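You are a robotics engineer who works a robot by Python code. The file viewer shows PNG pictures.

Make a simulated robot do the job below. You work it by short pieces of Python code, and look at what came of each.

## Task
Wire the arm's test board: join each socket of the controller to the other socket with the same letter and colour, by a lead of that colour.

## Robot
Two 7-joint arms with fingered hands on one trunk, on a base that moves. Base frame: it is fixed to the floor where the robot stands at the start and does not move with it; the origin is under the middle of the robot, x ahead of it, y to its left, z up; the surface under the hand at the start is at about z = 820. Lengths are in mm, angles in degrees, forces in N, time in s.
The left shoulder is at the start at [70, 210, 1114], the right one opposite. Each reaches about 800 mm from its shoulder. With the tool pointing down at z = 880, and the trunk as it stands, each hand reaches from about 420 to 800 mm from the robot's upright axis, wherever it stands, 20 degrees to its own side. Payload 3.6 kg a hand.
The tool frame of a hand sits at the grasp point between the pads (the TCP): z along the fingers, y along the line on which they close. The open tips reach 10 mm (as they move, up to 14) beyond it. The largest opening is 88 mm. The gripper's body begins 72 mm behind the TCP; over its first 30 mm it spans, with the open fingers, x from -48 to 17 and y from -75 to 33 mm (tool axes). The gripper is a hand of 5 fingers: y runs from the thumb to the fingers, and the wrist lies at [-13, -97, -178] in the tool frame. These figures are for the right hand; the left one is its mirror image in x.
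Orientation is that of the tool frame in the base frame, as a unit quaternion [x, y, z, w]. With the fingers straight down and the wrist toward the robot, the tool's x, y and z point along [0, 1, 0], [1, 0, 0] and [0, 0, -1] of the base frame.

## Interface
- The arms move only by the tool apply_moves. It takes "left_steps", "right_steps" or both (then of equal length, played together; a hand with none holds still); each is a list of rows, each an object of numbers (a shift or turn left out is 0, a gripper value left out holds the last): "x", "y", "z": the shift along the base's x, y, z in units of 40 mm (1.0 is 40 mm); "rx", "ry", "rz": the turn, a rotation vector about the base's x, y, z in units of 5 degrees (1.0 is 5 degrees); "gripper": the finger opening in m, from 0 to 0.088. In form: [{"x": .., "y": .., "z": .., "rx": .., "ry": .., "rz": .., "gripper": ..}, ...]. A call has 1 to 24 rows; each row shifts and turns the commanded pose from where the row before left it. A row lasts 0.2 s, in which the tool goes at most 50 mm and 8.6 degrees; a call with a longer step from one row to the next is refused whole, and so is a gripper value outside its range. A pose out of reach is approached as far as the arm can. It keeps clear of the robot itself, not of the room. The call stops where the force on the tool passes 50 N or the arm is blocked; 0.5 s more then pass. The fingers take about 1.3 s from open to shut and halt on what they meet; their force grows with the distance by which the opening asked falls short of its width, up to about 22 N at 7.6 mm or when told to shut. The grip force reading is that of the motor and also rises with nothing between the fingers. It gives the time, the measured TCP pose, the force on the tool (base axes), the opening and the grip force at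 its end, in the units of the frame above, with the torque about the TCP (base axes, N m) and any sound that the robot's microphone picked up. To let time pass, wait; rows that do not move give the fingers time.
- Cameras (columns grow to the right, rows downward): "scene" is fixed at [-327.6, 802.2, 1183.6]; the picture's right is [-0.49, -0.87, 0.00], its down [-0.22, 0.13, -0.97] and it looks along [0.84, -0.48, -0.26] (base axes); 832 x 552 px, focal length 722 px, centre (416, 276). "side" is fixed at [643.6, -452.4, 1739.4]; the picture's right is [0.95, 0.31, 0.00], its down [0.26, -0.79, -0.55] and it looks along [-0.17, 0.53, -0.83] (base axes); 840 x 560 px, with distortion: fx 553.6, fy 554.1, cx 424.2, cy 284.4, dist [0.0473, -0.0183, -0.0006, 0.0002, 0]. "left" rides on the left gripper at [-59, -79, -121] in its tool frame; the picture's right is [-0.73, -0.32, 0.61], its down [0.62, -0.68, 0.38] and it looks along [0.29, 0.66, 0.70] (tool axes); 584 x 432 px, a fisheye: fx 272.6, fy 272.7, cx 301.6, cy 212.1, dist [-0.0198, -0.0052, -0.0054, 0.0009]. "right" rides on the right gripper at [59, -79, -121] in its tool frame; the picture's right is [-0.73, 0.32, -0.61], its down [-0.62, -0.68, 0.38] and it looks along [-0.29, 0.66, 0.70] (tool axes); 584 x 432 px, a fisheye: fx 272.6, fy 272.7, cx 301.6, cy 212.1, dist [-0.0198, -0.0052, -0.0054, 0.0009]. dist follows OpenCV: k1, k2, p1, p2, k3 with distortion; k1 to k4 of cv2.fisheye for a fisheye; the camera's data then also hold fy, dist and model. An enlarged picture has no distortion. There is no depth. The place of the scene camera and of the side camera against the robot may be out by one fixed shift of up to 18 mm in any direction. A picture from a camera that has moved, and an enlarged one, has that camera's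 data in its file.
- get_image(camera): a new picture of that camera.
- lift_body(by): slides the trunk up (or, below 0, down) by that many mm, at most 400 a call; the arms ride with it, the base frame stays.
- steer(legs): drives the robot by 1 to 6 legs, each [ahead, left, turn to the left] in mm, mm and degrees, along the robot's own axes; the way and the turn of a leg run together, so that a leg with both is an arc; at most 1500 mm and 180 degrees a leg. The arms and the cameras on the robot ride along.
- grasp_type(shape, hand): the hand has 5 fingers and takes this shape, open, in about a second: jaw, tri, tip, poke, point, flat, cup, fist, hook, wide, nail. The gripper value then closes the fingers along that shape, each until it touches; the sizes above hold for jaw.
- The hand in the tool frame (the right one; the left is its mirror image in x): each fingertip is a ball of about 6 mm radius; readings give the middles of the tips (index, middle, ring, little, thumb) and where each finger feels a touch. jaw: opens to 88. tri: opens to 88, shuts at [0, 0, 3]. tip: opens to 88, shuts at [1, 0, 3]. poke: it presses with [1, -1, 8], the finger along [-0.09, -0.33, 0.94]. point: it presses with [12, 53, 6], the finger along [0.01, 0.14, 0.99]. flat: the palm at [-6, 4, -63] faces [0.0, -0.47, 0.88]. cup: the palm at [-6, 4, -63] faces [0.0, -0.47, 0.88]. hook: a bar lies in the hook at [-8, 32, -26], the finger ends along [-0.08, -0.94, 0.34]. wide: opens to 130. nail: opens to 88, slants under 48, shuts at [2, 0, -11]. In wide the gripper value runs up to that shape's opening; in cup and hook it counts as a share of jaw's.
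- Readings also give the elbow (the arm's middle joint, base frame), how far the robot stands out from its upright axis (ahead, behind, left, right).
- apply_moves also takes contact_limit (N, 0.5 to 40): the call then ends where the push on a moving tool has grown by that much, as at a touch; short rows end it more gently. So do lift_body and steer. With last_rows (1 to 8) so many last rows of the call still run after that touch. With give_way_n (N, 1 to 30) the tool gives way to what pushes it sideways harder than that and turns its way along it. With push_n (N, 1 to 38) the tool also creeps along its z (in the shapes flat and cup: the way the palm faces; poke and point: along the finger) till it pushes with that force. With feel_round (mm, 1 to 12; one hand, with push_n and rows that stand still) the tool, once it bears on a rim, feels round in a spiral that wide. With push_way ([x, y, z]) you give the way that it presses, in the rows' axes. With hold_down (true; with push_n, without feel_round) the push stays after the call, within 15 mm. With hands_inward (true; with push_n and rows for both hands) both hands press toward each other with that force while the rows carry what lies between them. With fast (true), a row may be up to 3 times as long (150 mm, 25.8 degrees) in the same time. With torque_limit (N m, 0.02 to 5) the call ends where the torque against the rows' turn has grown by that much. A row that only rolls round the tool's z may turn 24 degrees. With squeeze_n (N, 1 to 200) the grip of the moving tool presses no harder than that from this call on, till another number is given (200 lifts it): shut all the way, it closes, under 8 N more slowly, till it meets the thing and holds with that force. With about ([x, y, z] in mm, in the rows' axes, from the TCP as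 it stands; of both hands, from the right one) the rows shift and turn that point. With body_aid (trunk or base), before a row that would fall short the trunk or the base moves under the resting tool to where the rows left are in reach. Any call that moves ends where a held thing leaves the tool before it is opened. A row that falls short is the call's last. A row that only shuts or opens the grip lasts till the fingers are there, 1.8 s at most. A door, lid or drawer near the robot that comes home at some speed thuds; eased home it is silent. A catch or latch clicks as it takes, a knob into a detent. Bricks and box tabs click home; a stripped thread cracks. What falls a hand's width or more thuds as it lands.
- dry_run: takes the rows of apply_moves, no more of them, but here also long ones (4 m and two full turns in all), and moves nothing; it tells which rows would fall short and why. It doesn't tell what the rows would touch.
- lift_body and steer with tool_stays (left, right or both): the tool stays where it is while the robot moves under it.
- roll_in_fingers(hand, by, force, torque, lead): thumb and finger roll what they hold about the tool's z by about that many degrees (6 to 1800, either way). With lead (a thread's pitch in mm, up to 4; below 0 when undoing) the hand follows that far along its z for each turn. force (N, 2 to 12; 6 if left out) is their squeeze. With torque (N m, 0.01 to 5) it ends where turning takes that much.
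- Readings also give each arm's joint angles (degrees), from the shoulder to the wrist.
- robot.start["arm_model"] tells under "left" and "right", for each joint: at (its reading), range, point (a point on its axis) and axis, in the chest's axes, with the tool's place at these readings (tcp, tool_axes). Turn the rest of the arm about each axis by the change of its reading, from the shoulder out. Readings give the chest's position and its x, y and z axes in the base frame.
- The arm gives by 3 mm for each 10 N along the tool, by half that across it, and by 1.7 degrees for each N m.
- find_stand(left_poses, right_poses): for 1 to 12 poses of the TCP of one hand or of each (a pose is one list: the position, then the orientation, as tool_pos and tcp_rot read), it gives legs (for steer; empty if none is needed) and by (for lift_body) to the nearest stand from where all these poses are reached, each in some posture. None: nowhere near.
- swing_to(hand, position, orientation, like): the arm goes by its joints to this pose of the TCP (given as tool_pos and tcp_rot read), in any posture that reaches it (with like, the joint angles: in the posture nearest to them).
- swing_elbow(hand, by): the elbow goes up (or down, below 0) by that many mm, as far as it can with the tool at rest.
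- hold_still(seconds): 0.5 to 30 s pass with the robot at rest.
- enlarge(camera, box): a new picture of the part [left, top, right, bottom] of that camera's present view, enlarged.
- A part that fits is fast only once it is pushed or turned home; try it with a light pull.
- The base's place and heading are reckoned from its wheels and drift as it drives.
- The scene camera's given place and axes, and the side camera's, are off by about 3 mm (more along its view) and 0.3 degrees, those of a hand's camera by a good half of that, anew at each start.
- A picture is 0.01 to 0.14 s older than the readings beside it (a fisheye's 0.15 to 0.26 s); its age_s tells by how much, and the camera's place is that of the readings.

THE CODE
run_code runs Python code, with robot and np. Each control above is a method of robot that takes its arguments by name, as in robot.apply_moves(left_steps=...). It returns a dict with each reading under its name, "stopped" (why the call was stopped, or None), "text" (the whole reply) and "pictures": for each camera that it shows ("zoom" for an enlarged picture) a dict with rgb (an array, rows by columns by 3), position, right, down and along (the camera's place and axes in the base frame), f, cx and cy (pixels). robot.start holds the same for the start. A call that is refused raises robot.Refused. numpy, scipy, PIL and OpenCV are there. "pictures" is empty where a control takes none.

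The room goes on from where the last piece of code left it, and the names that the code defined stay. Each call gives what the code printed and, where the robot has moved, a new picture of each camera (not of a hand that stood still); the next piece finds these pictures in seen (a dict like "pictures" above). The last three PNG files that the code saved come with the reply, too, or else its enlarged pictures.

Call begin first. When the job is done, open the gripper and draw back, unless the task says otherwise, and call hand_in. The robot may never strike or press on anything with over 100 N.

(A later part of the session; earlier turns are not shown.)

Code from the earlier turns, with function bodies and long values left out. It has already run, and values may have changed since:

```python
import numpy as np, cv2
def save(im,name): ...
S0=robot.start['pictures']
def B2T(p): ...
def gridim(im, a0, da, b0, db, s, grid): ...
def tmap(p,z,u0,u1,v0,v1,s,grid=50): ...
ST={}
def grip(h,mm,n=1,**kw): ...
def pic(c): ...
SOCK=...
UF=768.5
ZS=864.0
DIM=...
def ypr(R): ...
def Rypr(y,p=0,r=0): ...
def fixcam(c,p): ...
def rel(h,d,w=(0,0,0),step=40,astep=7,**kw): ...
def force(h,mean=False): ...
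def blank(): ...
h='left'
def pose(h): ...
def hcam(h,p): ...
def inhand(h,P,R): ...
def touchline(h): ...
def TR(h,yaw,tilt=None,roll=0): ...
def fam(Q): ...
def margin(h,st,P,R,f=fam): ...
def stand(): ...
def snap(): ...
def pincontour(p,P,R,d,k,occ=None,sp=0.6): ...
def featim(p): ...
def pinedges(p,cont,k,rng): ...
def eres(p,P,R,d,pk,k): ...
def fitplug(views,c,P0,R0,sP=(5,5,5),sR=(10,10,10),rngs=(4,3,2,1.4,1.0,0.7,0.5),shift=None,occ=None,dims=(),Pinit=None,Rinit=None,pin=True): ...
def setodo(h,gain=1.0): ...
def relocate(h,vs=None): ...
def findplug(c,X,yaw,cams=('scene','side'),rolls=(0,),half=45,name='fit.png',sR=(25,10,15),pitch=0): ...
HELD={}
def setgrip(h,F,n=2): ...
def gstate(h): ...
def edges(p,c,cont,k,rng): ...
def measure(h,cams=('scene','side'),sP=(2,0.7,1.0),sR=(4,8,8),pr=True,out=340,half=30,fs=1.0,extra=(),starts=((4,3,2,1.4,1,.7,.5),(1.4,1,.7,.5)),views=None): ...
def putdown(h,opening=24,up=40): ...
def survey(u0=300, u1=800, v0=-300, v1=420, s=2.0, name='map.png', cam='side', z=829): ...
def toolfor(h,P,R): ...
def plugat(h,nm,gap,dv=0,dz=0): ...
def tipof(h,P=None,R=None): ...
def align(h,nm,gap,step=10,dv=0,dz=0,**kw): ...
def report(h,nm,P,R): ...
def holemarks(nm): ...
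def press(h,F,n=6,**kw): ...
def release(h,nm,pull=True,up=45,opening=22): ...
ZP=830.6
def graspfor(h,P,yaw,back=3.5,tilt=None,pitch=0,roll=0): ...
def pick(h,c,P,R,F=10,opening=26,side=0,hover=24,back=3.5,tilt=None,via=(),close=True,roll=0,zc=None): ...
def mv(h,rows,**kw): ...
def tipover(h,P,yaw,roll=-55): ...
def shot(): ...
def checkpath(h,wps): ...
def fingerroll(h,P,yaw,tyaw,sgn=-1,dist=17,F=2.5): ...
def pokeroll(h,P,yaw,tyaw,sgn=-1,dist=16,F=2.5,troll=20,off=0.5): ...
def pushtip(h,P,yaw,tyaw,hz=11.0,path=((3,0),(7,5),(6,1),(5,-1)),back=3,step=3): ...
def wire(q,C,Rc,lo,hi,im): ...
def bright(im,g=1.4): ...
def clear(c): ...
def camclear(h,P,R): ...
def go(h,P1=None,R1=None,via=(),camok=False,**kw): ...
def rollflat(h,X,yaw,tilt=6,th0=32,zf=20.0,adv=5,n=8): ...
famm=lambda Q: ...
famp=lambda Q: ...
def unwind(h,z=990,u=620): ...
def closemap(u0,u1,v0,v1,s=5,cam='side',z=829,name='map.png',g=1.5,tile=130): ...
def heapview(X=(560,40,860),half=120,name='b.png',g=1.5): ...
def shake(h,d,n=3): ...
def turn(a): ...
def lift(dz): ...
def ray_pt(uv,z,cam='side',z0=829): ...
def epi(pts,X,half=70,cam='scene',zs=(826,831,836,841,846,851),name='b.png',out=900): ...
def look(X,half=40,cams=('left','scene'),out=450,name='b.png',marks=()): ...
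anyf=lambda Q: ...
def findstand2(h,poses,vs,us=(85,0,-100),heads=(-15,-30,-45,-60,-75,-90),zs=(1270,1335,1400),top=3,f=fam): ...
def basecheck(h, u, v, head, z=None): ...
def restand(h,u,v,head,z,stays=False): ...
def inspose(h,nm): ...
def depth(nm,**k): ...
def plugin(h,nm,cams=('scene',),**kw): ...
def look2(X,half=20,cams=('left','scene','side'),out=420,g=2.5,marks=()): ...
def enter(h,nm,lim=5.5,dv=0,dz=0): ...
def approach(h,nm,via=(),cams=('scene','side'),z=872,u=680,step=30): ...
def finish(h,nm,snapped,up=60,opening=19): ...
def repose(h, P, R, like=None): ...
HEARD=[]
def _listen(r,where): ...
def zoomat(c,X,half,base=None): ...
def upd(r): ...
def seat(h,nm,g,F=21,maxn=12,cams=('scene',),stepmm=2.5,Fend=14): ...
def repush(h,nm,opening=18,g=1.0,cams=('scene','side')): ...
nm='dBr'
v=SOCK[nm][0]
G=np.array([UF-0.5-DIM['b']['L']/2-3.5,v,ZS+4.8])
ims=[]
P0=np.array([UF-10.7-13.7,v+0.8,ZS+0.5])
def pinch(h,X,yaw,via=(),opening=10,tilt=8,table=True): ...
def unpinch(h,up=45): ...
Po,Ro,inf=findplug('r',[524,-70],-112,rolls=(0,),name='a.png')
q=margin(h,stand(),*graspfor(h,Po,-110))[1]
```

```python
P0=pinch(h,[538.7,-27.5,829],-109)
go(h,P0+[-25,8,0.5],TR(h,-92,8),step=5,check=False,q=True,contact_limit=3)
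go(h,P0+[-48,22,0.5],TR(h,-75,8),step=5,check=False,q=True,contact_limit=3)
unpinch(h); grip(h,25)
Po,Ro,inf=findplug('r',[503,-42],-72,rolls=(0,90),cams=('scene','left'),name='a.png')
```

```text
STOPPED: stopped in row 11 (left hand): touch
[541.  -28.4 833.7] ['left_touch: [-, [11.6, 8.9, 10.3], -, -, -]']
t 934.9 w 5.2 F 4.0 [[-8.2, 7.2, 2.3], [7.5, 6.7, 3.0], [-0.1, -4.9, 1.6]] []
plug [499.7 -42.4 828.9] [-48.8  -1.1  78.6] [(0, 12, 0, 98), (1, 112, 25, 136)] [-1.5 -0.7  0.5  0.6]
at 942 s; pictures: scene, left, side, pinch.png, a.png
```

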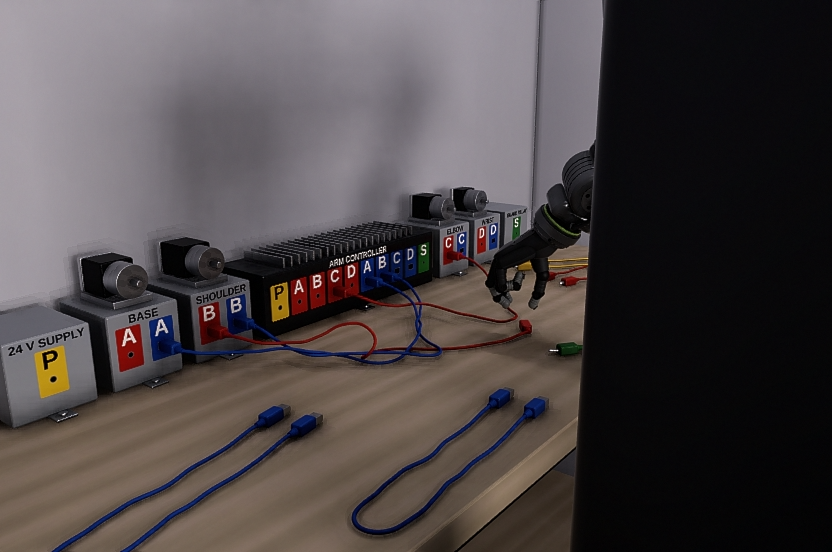

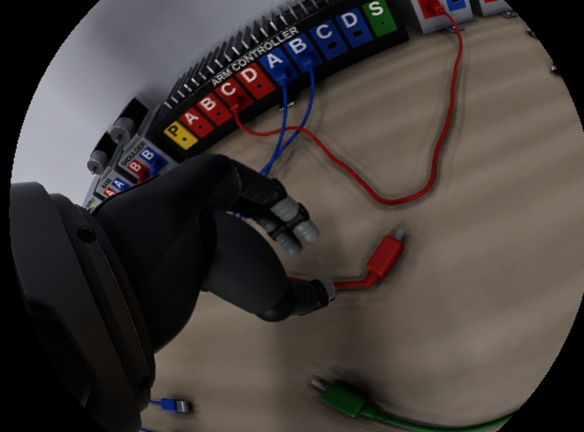

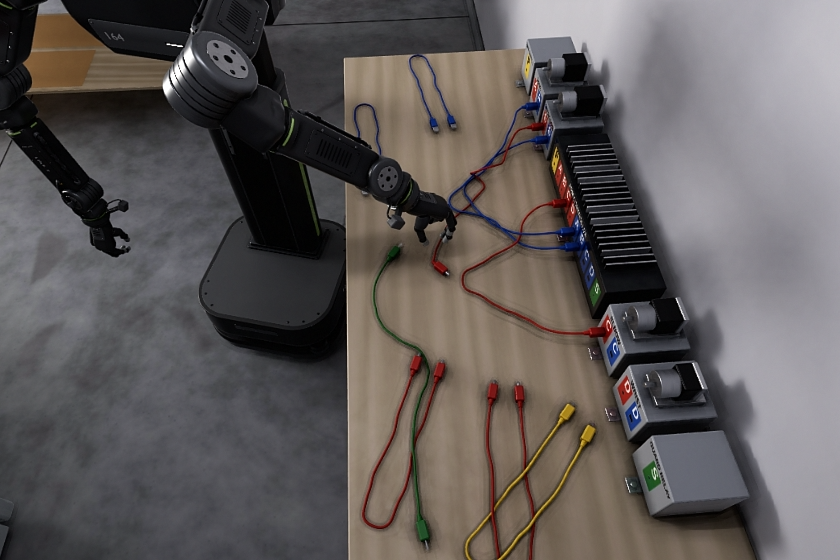

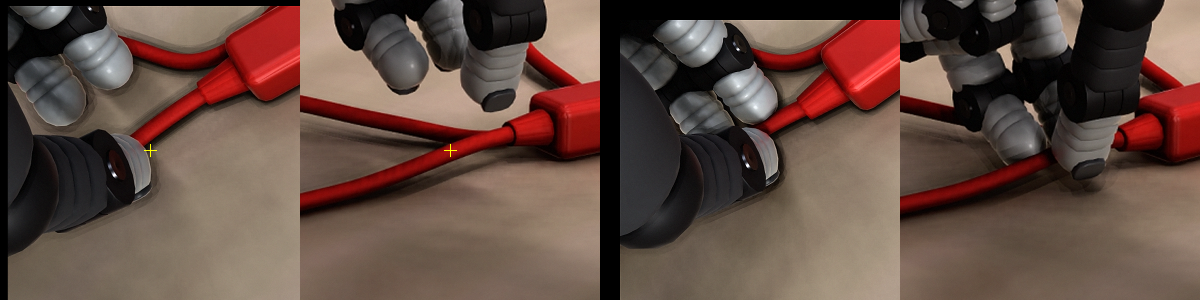

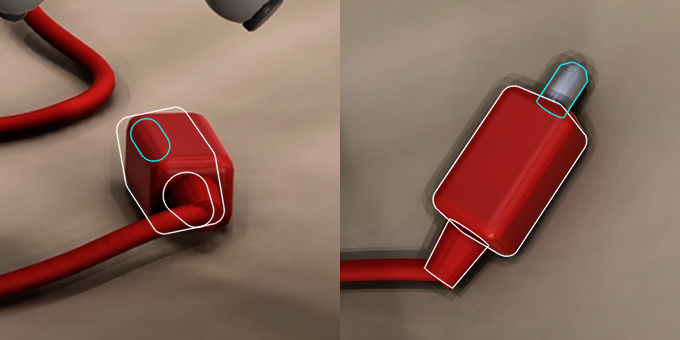

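```python
Po,Ro,inf=findplug('r',[499,-42],-48,rolls=(0,),cams=('scene','side'),name='a.png')
nm='cBr'
def plan(h,poses,vs,us=(85,50,20,-20,-60),heads=(-45,-60,-75,-90,-105),zs=(1230,1290,1350),top=4):
    r=findstand2(h,poses,vs,us=us,heads=heads,zs=zs,top=top); print(r); return r[0][1:]
st=plan(h,[graspfor(h,Po,ypr(Ro)[0])]+inspose(h,nm),np.arange(-200,351,50))
```

```text
plug [495.6 -41.7 829.4] [-49.2  -0.   -0.6] [(0, 66, 0, 89), (1, 119, 30, 134)] [ 0.2 -0.   0.1 -0.1]
[(19.9, 20, 250, -105, 1230), (19.8, 20, 300, -105, 1230), (18.2, 20, 200, -105, 1230), (17.4, 50, 350, -105, 1230)]
at 942 s; pictures: a.png
```

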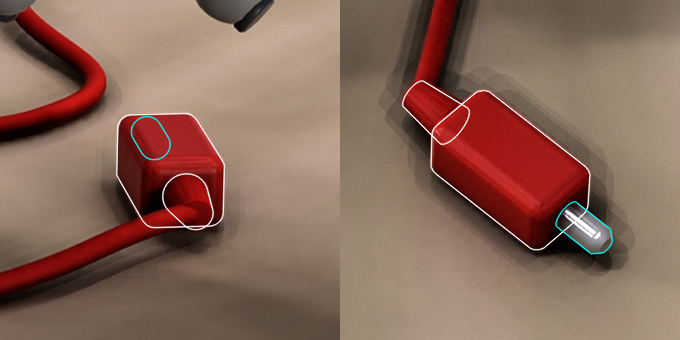

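```python
pick(h,'r',Po,Ro,F=10,opening=25,back=4.5)
rel(h,[0,3,40],step=8)
go(h,[630,100,930],TR(h,-10),via=[([550,20,930],TR(h,-35))],step=20)
print([round(margin(h,(50,180,-85,1260),*p)[0]) for p in [pose(h)]+inspose(h,nm)])
restand(h,50,180,-85,1260,stays=True)
approach(h,nm,z=890,step=15)
```

```text
hover fit [ 3.4 -1.6  0. ] [-50.1   0.3  -2. ] [(0, 107, 33, 118)]
STOPPED: stopped in row 9 (left hand): touch
touch z 835.4 []
low fit [-0.5  0.7  0.6] [(0, 110, 37, 124)]
t 949.2 w 11.2 F 9.5 [[-7.0, 9.4, 3.1], [7.1, 11.1, 3.4], [-0.2, -12.8, 2.6]] ['[[-6.9, 6.2, 2.9], [7.4, 7.0, 3.5], -, -, [-0.3, -7.6, 2.3]]']
go left [629.6  99.8 930.3] err [ 0.4  0.2 -0.3] [ 0.  -0.   0.2] q [122  45 128  88 -17  40 -39] F [-0.9  0.6 -0.9]
[26, 32, 31]
trunk None 1253.9
drive None [ 53.2 190.2 -84.4]
stand [  53.  190.  -84. 1257.] hand [633. 108. 930.]
locate [-5.09 -5.97  0.62 -0.04  0.03 -0.25] {'n': 176, 'tot': 317, 'med': 0.083, 'labs': ['cAb', 'cAr', 'cBb', 'cBr', 'cCr', 'cDr', 'cP', 'dBb'], 'sd': array([0.06, 0.13, 0.16, 0.1 , 0.08, 0.03])}
held [680.  107.7 885.1] [-3.2 -0.1 -3.8] | in hand [ 4.6 -1.5 -5.9] [-2.9 -0.2 -3.7] [(0, 74, 22, 108), (1, 35, 4, 105), (2, 71, 20, 137)] sd [0.1 0.3 0.5 2.4 0.3 0.3] [ 0.1 -0.3  0.3  0. ]
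locate [ 0.56  1.19 -0.56 -0.01  0.2  -0.03] {'n': 99, 'tot': 249, 'med': 0.042, 'labs': ['cAb', 'cAr', 'cBr', 'cCr', 'cDr', 'cP', 'dBb'], 'sd': array([0.05, 0.08, 0.37, 0.17, 0.13, 0.03])}
held [713.9 116.6 863.1] [ 0.3 -0.5 -6.2] | in hand [ 4.6 -1.3 -6.1] [-2.6 -0.5 -6.2] [(0, 81, 31, 107), (1, 35, 7, 107), (2, 62, 19, 133)] sd [0.1 0.3 0.4 1.5 0.4 0.3] [-0.6 -0.8  0.2 -1.1]
   tip - socket [-31.43   1.43  -1.12] ypr [ 0.3 -0.5 -6.2]
q [103  45 140  88 -14  26 -40] F [-0.   0.4 -0.7]
at 967 s; pictures: scene, right, left, side, fit.png, appr.png
```

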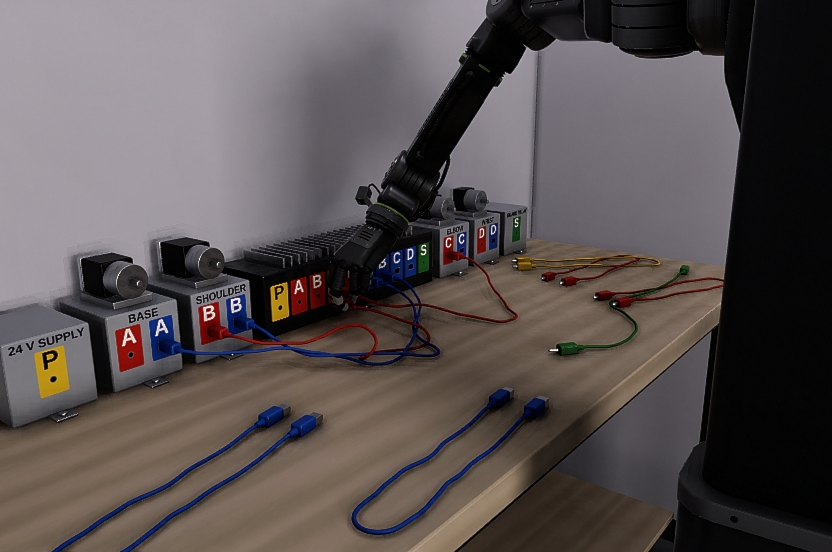

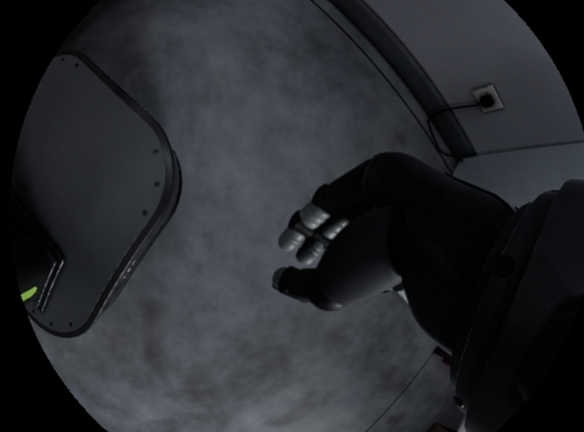

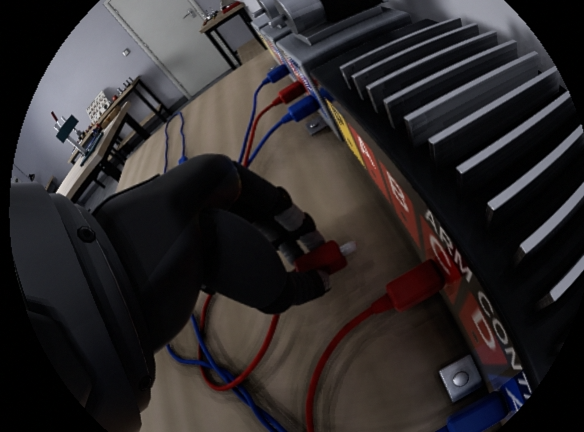

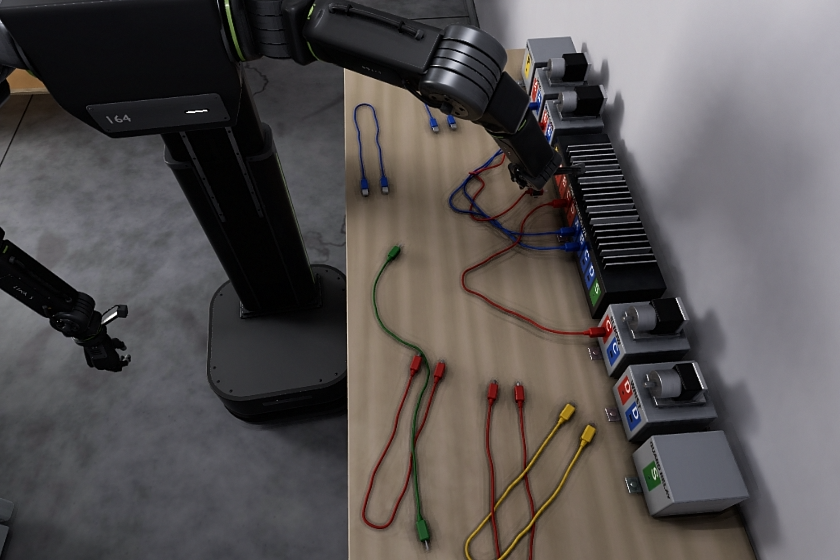

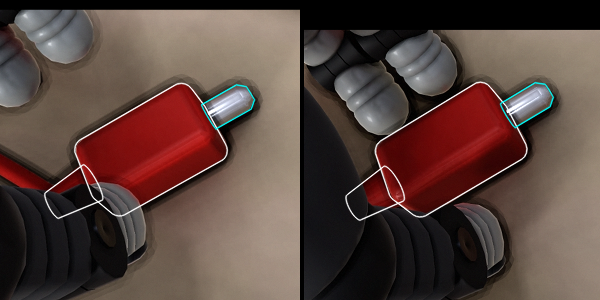

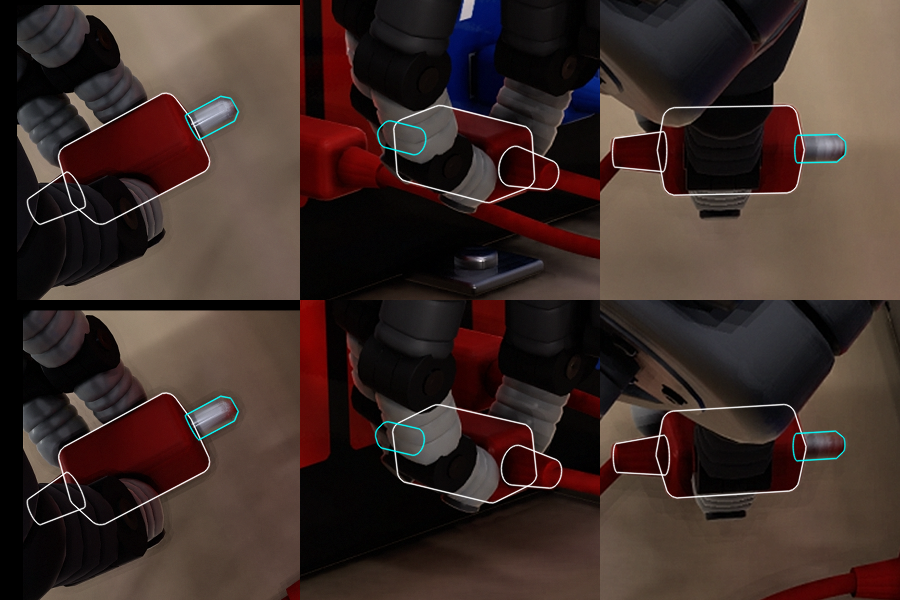

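```python
g,sn=plugin(h,nm); print(HEARD[-2:],ST[h+'_joint angles'])
if sn: survey(300,800,-620,-100,s=1.8)
```

```text
tip - socket [-3.08 -0.03 -0.13] ypr [ 0.2 -0.4 -6.3]
STOPPED: stopped in row 15 (left hand): touch
moved [ 5.5 -0.4 -0. ] F [-2.6 -0.2  0.5]
cBr gap 7.19 off [-0.1  0.2] [-0.1  0.5 -7.5] [(0, 29, 0, 88)]  
cBr gap 7.27 off [-0.1  0.3] [ 0.3 -0.4 -8.2] [(0, 25, 0, 88)]     F [-5.1  0.5  0.6] tcp u 745.6
cBr gap 3.86 off [-0.2  0.5] [ 0.4 -1.1 -6.3] [(0, 32, 0, 88)]     F [-7.7  4.3 -0.4] tcp u 747.4
cBr gap 4.06 off [-0.3  0.6] [ 0.5 -1.3 -6.9] [(0, 29, 0, 87)]     F [-10.7   2.8   1.4] tcp u 749.4
  >> heard: snap
cBr gap 0.52 off [-0.2  0.4] [ 0.4 -0.9 -6.6] [(0, 29, 0, 87)]     F [-8.2  2.2  0.4] tcp u 751.6
cBr gap 0.8 off [-0.2  0.4] [ 0.3 -0.5 -7.1] [(0, 32, 0, 88)]     F [-12.9   3.2   0.9] tcp u 753.7
cBr gap 0.46 off [-0.2  0.4] [ 0.3 -0.6 -6.6] [(0, 30, 0, 88)]     F [-16.7   3.8   0.6] tcp u 754.5
cBr gap 0.51 off [ 0. -0.] [0.5 0.2 0. ] [(0, 15, 0, 89), (1, 63, 0, 102)]
[(911.5, 'move', 'heard: snap'), (978.6, 'move', 'heard: snap')] [115.9, 38.3, 129.1, 100.4, -13.3, 24.6, -42.9]
at 988 s; pictures: scene, left, side, seat.png, done.png, map.png
```

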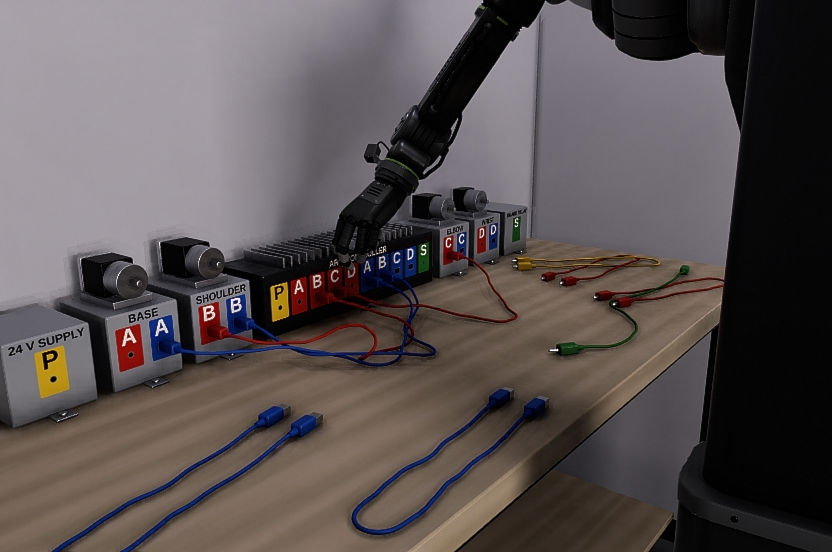

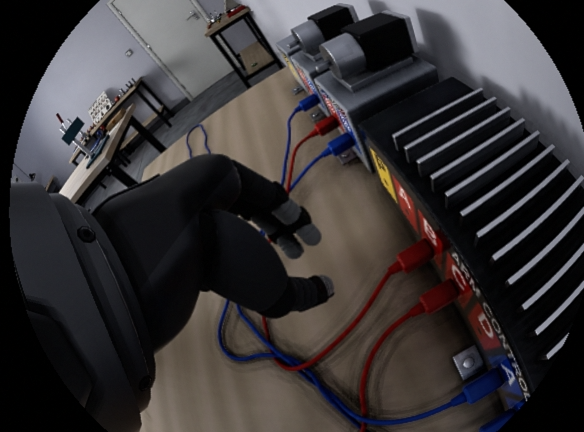

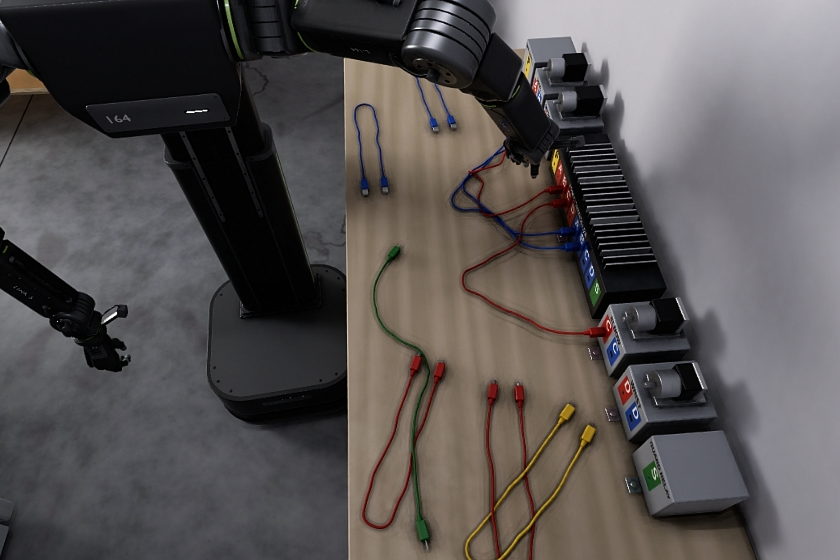

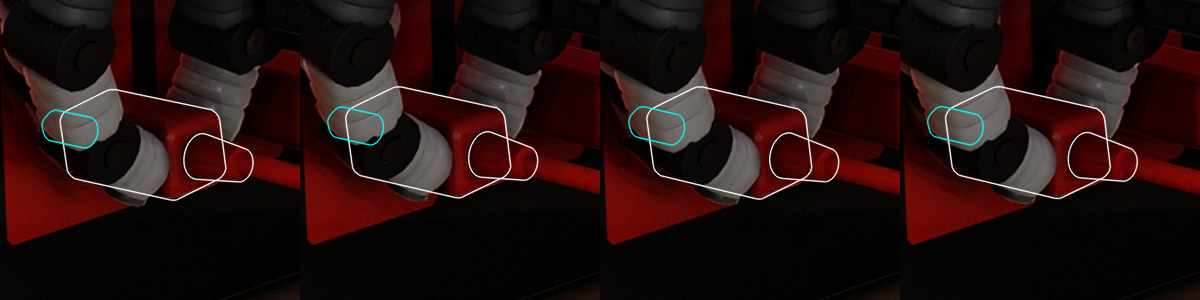

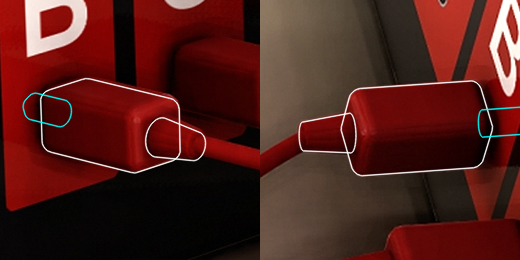

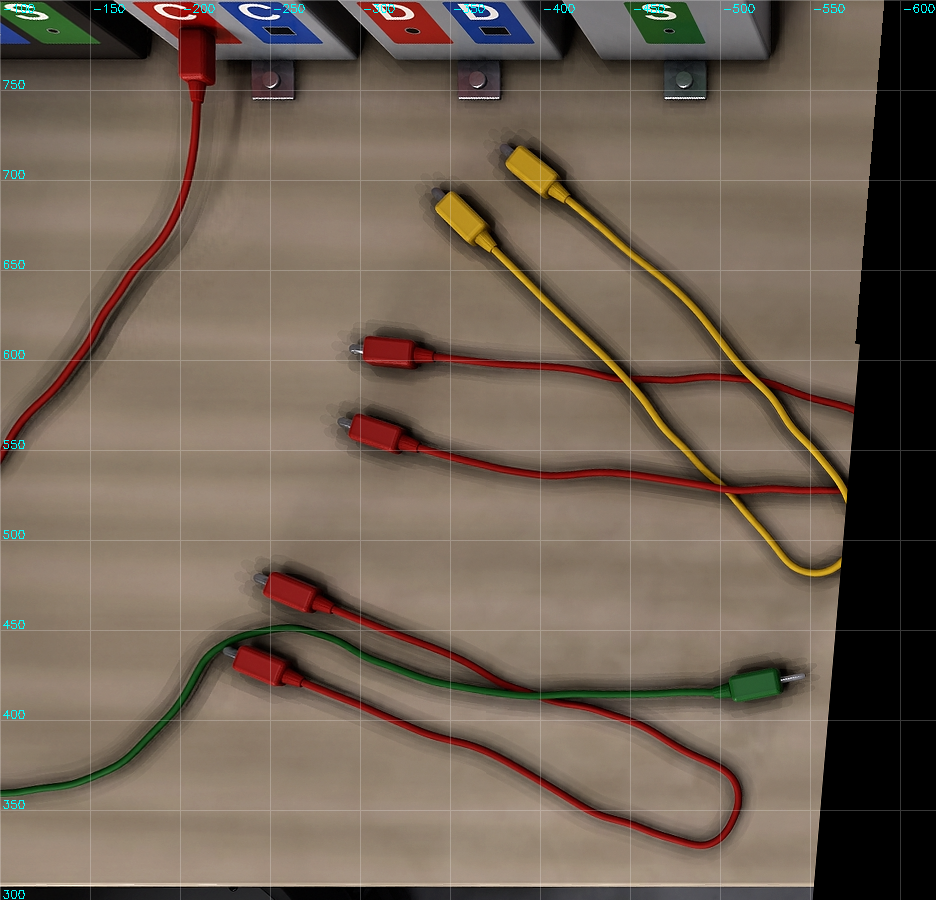

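```python
def backproj(p,px,z):
    d=p['along']+p['right']*(px[0]-p['cx'])/p['f']+p['down']*(px[1]-p['cy'])/p.get('fy',p['f']); c=B2T(p['position']); d=B2T(d); return c+d*(z-c[2])/d[2]
ps=fixcam('scene',S0['scene'])
print('corner',backproj(ps,(760,272),824).round(0),'back corner',backproj(ps,(535,239),824).round(0))
def ray(p,px):
    d=p['along']+p['right']*(px[0]-p['cx'])/p['f']+p['down']*(px[1]-p['cy'])/p.get('fy',p['f']); return B2T(p['position']),B2T(d)
for px in ((707,330),(735,330),(697,540),(724,540)):
    c,d=ray(ps,px); print(px,[(c+d*(u-c[0])/d[0]).round(0).tolist() for u in (330,350,380)])
p=fixcam('side',pic('side')); im=tmap(p,200,-450,450,-300,600,1.0,0); u,v,hd,z=stand(); print(stand(),ST['stands out'])
im=gridim(bright(im,2.0),600,-1,450,-1,1.0,100); save(im,'a.png')
save(bright(S0['scene']['rgb'][200:552,500:832],2.0),'b.png')
```

```text
corner [ 306. -613.  824.] back corner [ 798. -619.  824.]
(707, 330) [[330.0, -383.0, 765.0], [350.0, -458.0, 739.0], [380.0, -571.0, 702.0]]
(735, 330) [[330.0, -578.0, 710.0], [350.0, -665.0, 682.0], [380.0, -796.0, 639.0]]
(697, 540) [[330.0, -473.0, 298.0], [350.0, -554.0, 245.0], [380.0, -675.0, 164.0]]
(724, 540) [[330.0, -707.0, 168.0], [350.0, -802.0, 107.0], [380.0, -944.0, 15.0]]
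(np.float64(47.83119302041255), np.float64(185.56075281007065), np.float64(-84.52581072205531), np.float64(1257.2285949296493)) [358.0, 267.0, 680.0, 453.0]
at 988 s; pictures: a.png, b.png
```

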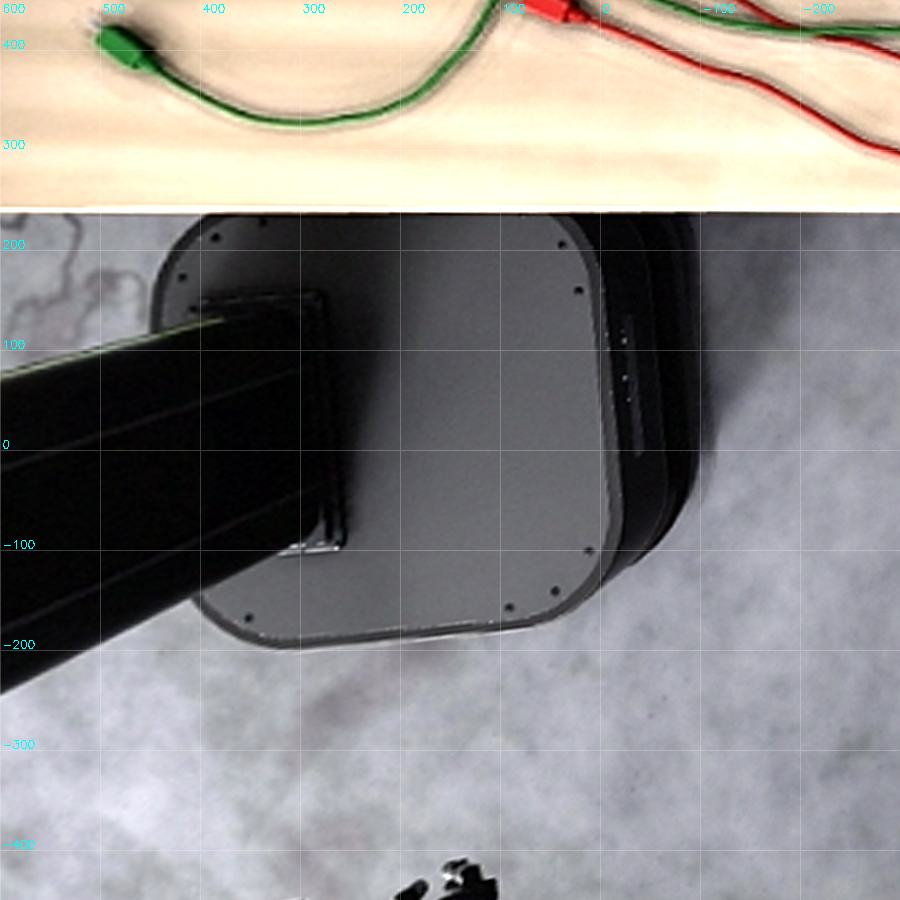

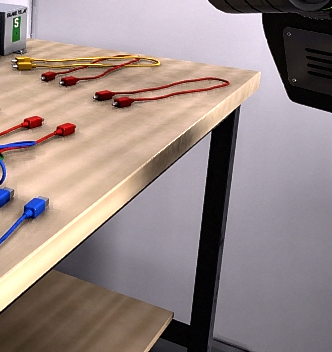

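```python
def legclear(u,v,hd):
    best=1e9
    for q in ((330,-538),(330,-620),(380,-538),(330,560),(330,640)):
        d=Rypr(-hd)[:2,:2]@(np.array(q)-[u,v]); e=np.maximum(np.abs(d)-125,0); best=min(best,np.linalg.norm(e)-110)
    return best
PL={}
for k,c,X,y in (('R3b','r',[560,-307],75),('R3a','r',[605,-316],85),('Y1','y',[681,-356],42),('Y2','y',[705,-396],50),('R4a','r',[471,-262],68),('R4b','r',[430,-244],68),('Ga','g',[420,-520],-80),('Gb','g',[402,3],25)):
    P,R,inf=findplug(c,X,y,rolls=(0,),cams=('side',) if k=='Ga' else ('scene','side'),name='a.png'); PL[k]=(c,P,R)
T={k:[graspfor(h,P,ypr(R)[0])] for k,(c,P,R) in PL.items()}; T['put']=[graspfor(h,[650,-425,ZP],45)]
for k in ('dDr','dDb','dS','dCb'): T[k]=inspose(h,k)
print(list(T))
for st in [(60,-350,-90,1230),(60,-350,-90,1300),(60,-350,-75,1230),(60,-350,-75,1300),(60,-350,-60,1270),(60,-350,-105,1230),(60,-300,-105,1230),(0,-350,-90,1230),(0,-350,-105,1230),(-80,-350,-75,1270)]:
    print(st,round(legclear(*st[:3])),[round(min(margin(h,st,*p)[0] for p in T[k])) for k in T])
blank()
```

```text
plug [ 558.8 -310.4  829.4] [71.9 -0.4  2. ] [(0, 73, 28, 121), (1, 105, 17, 133)] [ 0.1 -0.1  0.  -0. ]
plug [ 603.9 -317.8  829.4] [84.3 -0.3  1.8] [(0, 64, 15, 115), (1, 104, 15, 132)] [ 0.1 -0.   0.1 -0. ]
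plug [ 677.5 -358.5  832. ] [44.9  8.2 -2.8] [(0, 29, 19, 141), (1, 92, 12, 135)] [-0.   0.1  0.   0. ]
plug [ 704.1 -396.8  829.5] [51.6 -0.8  2.5] [(0, 76, 35, 138), (1, 91, 21, 128)] [ 0.1 -0.1  0.1 -0. ]
plug [ 470.7 -263.1  829.1] [67.4 -0.4 -2.7] [(0, 73, 24, 121), (1, 97, 14, 131)] [ 0.1 -0.   0.  -0. ]
plug [ 430.  -246.2  829.2] [67.3  0.  -2.3] [(0, 65, 17, 120), (1, 110, 21, 131)] [ 0.1 -0.1  0.  -0.1]
plug [ 419.5 -520.1  830.5] [-78.9  -6.7  -1.1] [(0, 136, 54, 167)] [0. 0.]
plug [404.7   5.1 829. ] [53.7 -0.1 -2.3] [(0, 103, 34, 144), (1, 114, 25, 136)] [-0.   0.1 -0.1 -0.1]
['R3b', 'R3a', 'Y1', 'Y2', 'R4a', 'R4b', 'Ga', 'Gb', 'put', 'dDr', 'dDb', 'dS', 'dCb']
(60, -350, -90, 1230) 48 [30, 27, 25, 12, 26, 20, -50, -40, 19, 29, 30, 30, 37]
(60, -350, -90, 1300) 48 [7, 1, 12, 6, 4, 2, -6, -40, 13, 25, 27, 26, 22]
(60, -350, -75, 1230) 44 [17, 13, 19, 12, 22, 16, -15, 0, 18, 31, 29, 25, 33]
(60, -350, -75, 1300) 44 [12, 8, 16, 8, 12, 11, -11, 1, 15, 30, 28, 26, 31]
(60, -350, -60, 1270) 63 [15, 9, 15, 4, 15, 12, -20, 12, 12, 20, 17, 15, 24]
(60, -350, -105, 1230) 74 [2, -11, 6, 1, -6, -8, -50, -40, 30, 34, 39, 32, 1]
(60, -300, -105, 1230) 90 [34, -3, 27, 2, 30, 12, 0, -40, 28, 39, 36, 27, 14]
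(0, -350, -90, 1230) 104 [30, 10, 12, -1, 35, 30, 3, -40, 14, 27, 28, 24, 32]
(0, -350, -105, 1230) 132 [-7, -40, -4, -50, -5, -7, 4, -40, 5, 4, 14, 17, -40]
(-80, -350, -75, 1270) 166 [5, -50, -50, -50, 15, 18, 7, 7, -50, -50, -50, -50, -50]
at 988 s; pictures: a.png, blank.png
```

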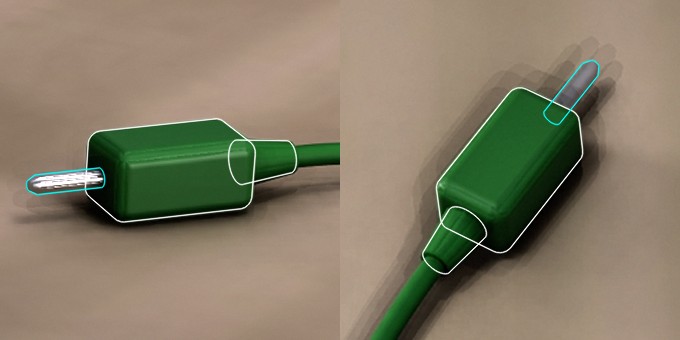

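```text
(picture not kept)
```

```python
go(h,[600,130,1030],TR(h,10))
restand(h,45,-260,-90,1232)
go(h,[660,-270,930],TR(h,0)); relocate(h); print(stand())
rel(h,[-40,0,40]); restand(h,55,-340,-90,1232)
go(h,[660,-350,930],TR(h,0)); relocate(h); print(stand(),legclear(*stand()[:3]))
go(h,[580,-470,960],TR(h,-20)); 
p=hcam(h,pic(h)); im=tmap(p,829,400,800,-720,-280,2.2,0); save(gridim(bright(im,1.5),-280,-1,800,-1,2.2,50),'map.png')
```

```text
go left [ 599.7  128.9 1030.4] err [ 0.3  1.1 -0.4] [-0.2 -0.1  0.1] q [133  22 118 125 -12  26 -44] F [-0.6 -0.3 -0.1]
drive None [  45.3 -257.7  -90.6]
trunk None 1228.8
stand [  45. -258.  -91. 1232.] hand [ 589. -369. 1005.]
go left [ 661.4 -270.   930.7] err [-1.4 -0.  -0.7] [ 0.1 -0.1 -0.1] q [126  46 113 112 -17  11 -50] F [ 0.2  0.1 -0.4]
locate [-4.27 -6.96  0.51 -0.32  0.54 -0.15] {'n': 162, 'tot': 271, 'med': 0.065, 'labs': ['cDb', 'cS', 'dCb', 'dCr', 'dDb', 'dDr'], 'sd': array([0.12, 0.15, 0.2 , 0.08, 0.07, 0.03])}
(np.float64(39.967685544020384), np.float64(-263.4643704954747), np.float64(-90.73931192498709), np.float64(1231.6177599901898))
drive None [  53.1 -337.5  -89.5]
stand [  53. -337.  -90. 1232.] hand [ 628. -342.  972.]
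go left [ 661.2 -349.5  928.9] err [-1.2 -0.5  1.1] [0.1 0.  0. ] q [124  45 115 114 -17   9 -49] F [-0.4 -0.  -0.5]
locate [ 2.35 -2.56  0.37  0.15  0.27  0.49] {'n': 152, 'tot': 255, 'med': 0.034, 'labs': ['dCb', 'dCr', 'dDb', 'dDr', 'dS'], 'sd': array([0.09, 0.13, 0.18, 0.08, 0.07, 0.03])}
(np.float64(54.38047593610023), np.float64(-343.62173392461864), np.float64(-89.23921119496634), np.float64(1233.174793472644)) 55.04625134179665
go left [ 579.8 -470.7  960.9] err [ 0.2  0.7 -0.9] [0.1 0.1 0. ] q [120  15 126 135 -16   0 -45] F [0.1 0.3 0. ]
at 1001 s; pictures: scene, right, left, side, map.png
```

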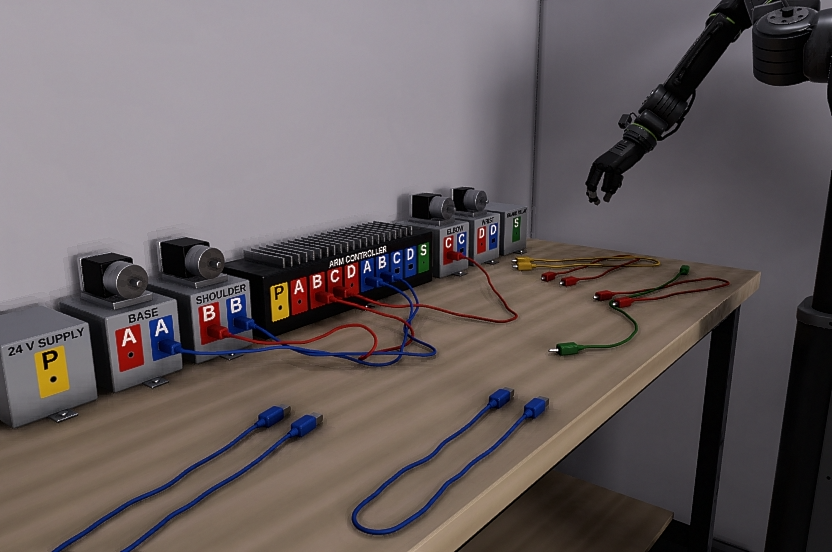

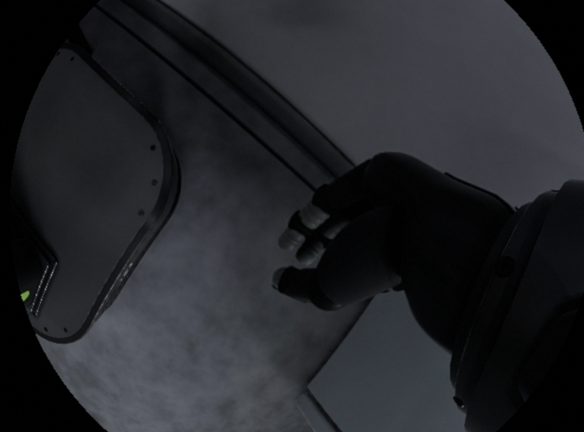

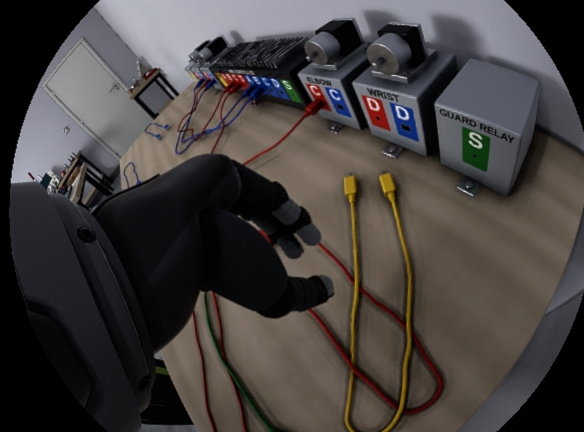

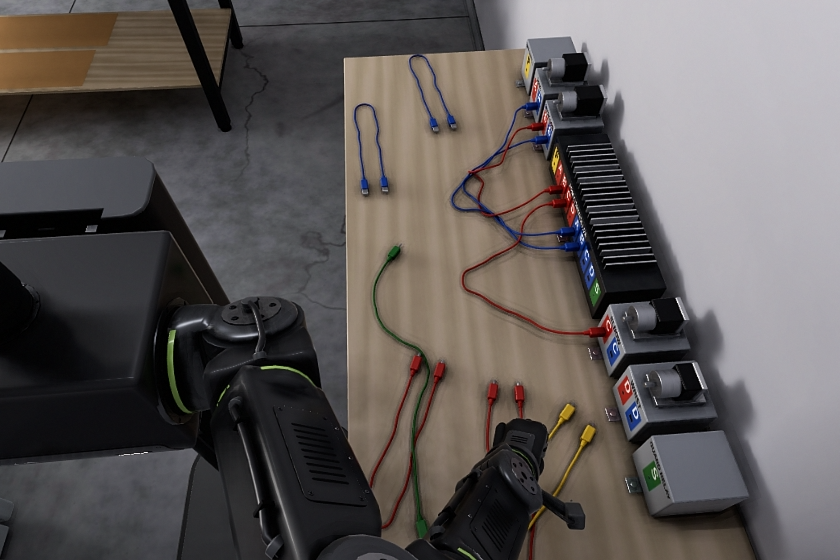

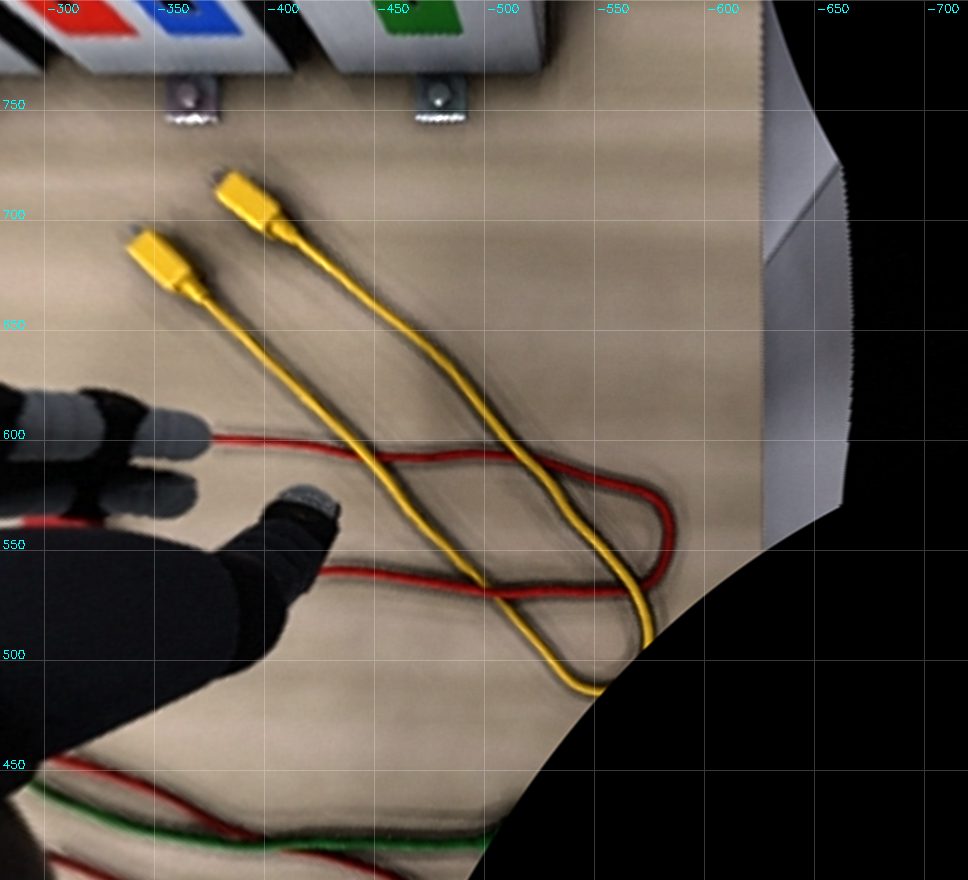

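```python
c,P,R=PL['R3b']
pick(h,'r',P,R,F=10,opening=25,back=4.5,via=[([580,-380,920],TR(h,30))])
rel(h,[0,-3,35],step=8)
go(h,[672,-450,885],TR(h,40),via=[([610,-355,915],TR(h,55)),([660,-420,915],TR(h,45))],step=15)
go(h,[656,-418,858],TR(h,48),step=8)
look([620,-450,835],half=110,cams=('left','scene'),out=520);
```

```text
hover fit [-0.8 -2.2  0.1] [71.  -0.5 -0. ] [(0, 84, 32, 110)]
STOPPED: stopped in row 7 (left hand): touch
touch z 836.8 ['left_touch: [-, [10.5, 17.1, 9.7], -, -, -]']
low fit [ 1.7 -1.   0.6] [(0, 89, 25, 123)]
t 1010.7 w 7.8 F 10.3 [[-6.9, 9.8, 4.1], [6.7, 9.8, 2.7], [1.1, -14.1, 2.6]] ['[[-7.2, 4.9, 3.9], [7.6, 5.7, 2.1], -, -, [-0.1, -9.9, 3.4]]']
go left [ 671.7 -449.8  885.6] err [ 0.3 -0.2 -0.6] [ 0.1 -0.1 -0. ] q [113  50 134  83   2  54 -26] F [-0.1  0.3 -0.9]
go left [ 655.8 -417.7  858.5] err [ 0.2 -0.3 -0.5] [-0.  -0.   0.1] q [110  55 136  84   5  52 -23] F [0.1 0.2 0. ]
at 1018 s; pictures: scene, left, side, fit.png, b.png
```

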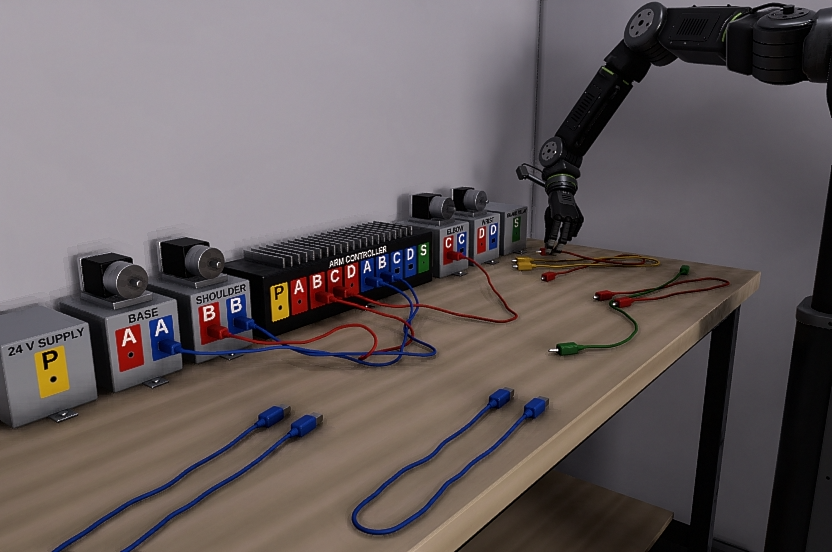

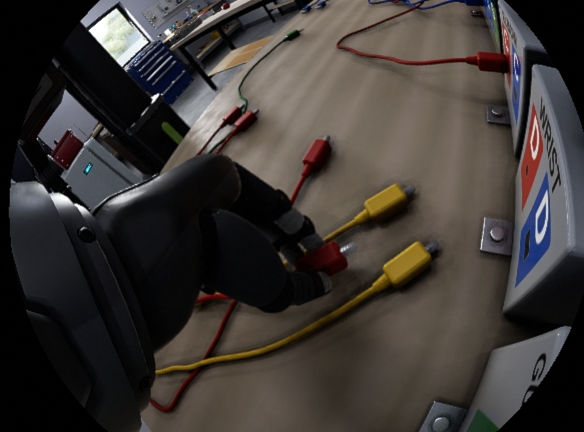

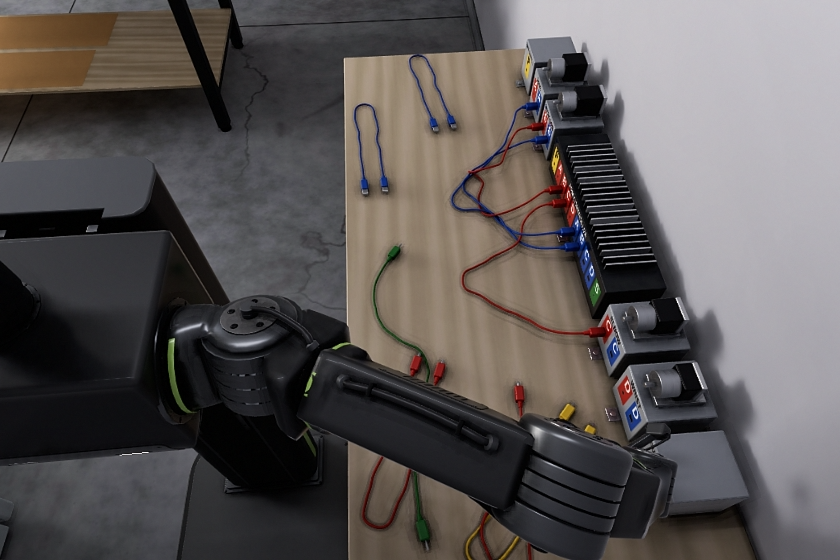

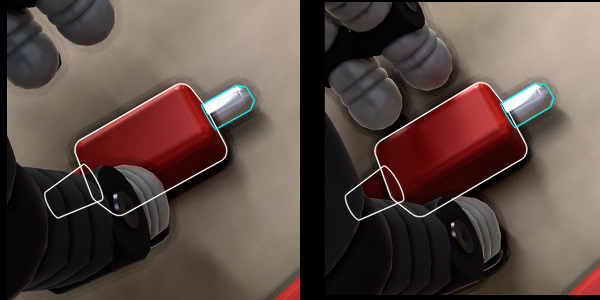

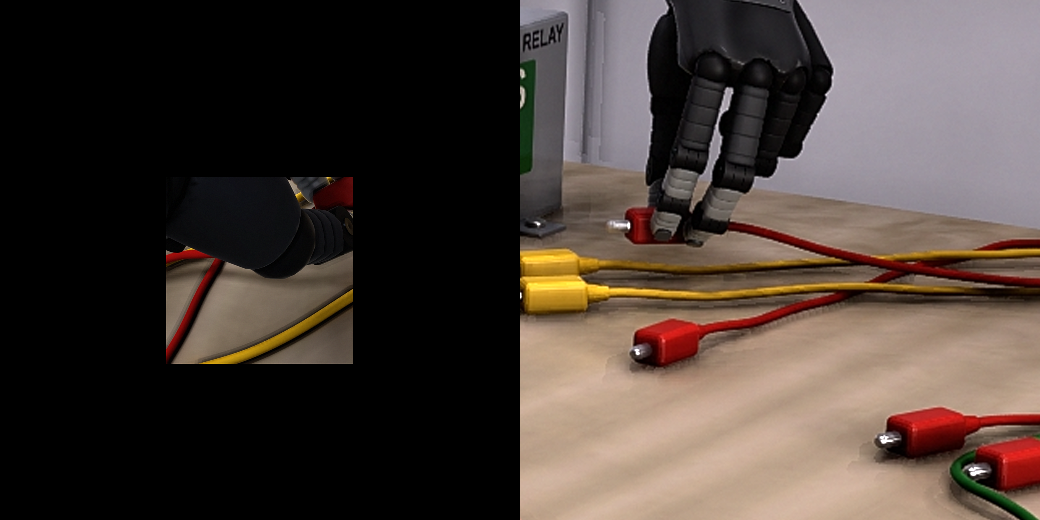

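```python
putdown(h,opening=20,up=50)
go(h,[600,-250,960],TR(h,10))
closemap(440,760,-600,-280,s=2.8,tile=160);
```

```text
STOPPED: stopped in row 10 (left hand): touch
down at [ 655.2 -418.6  837.1]
go left [ 600.4 -250.1  960.4] err [-0.4  0.1 -0.4] [-0.   0.1  0.2] q [137  50  96 126 -11   0 -60] F [ 0.1  0.7 -0.5]
at 1027 s; pictures: scene, left, side, map.png
```

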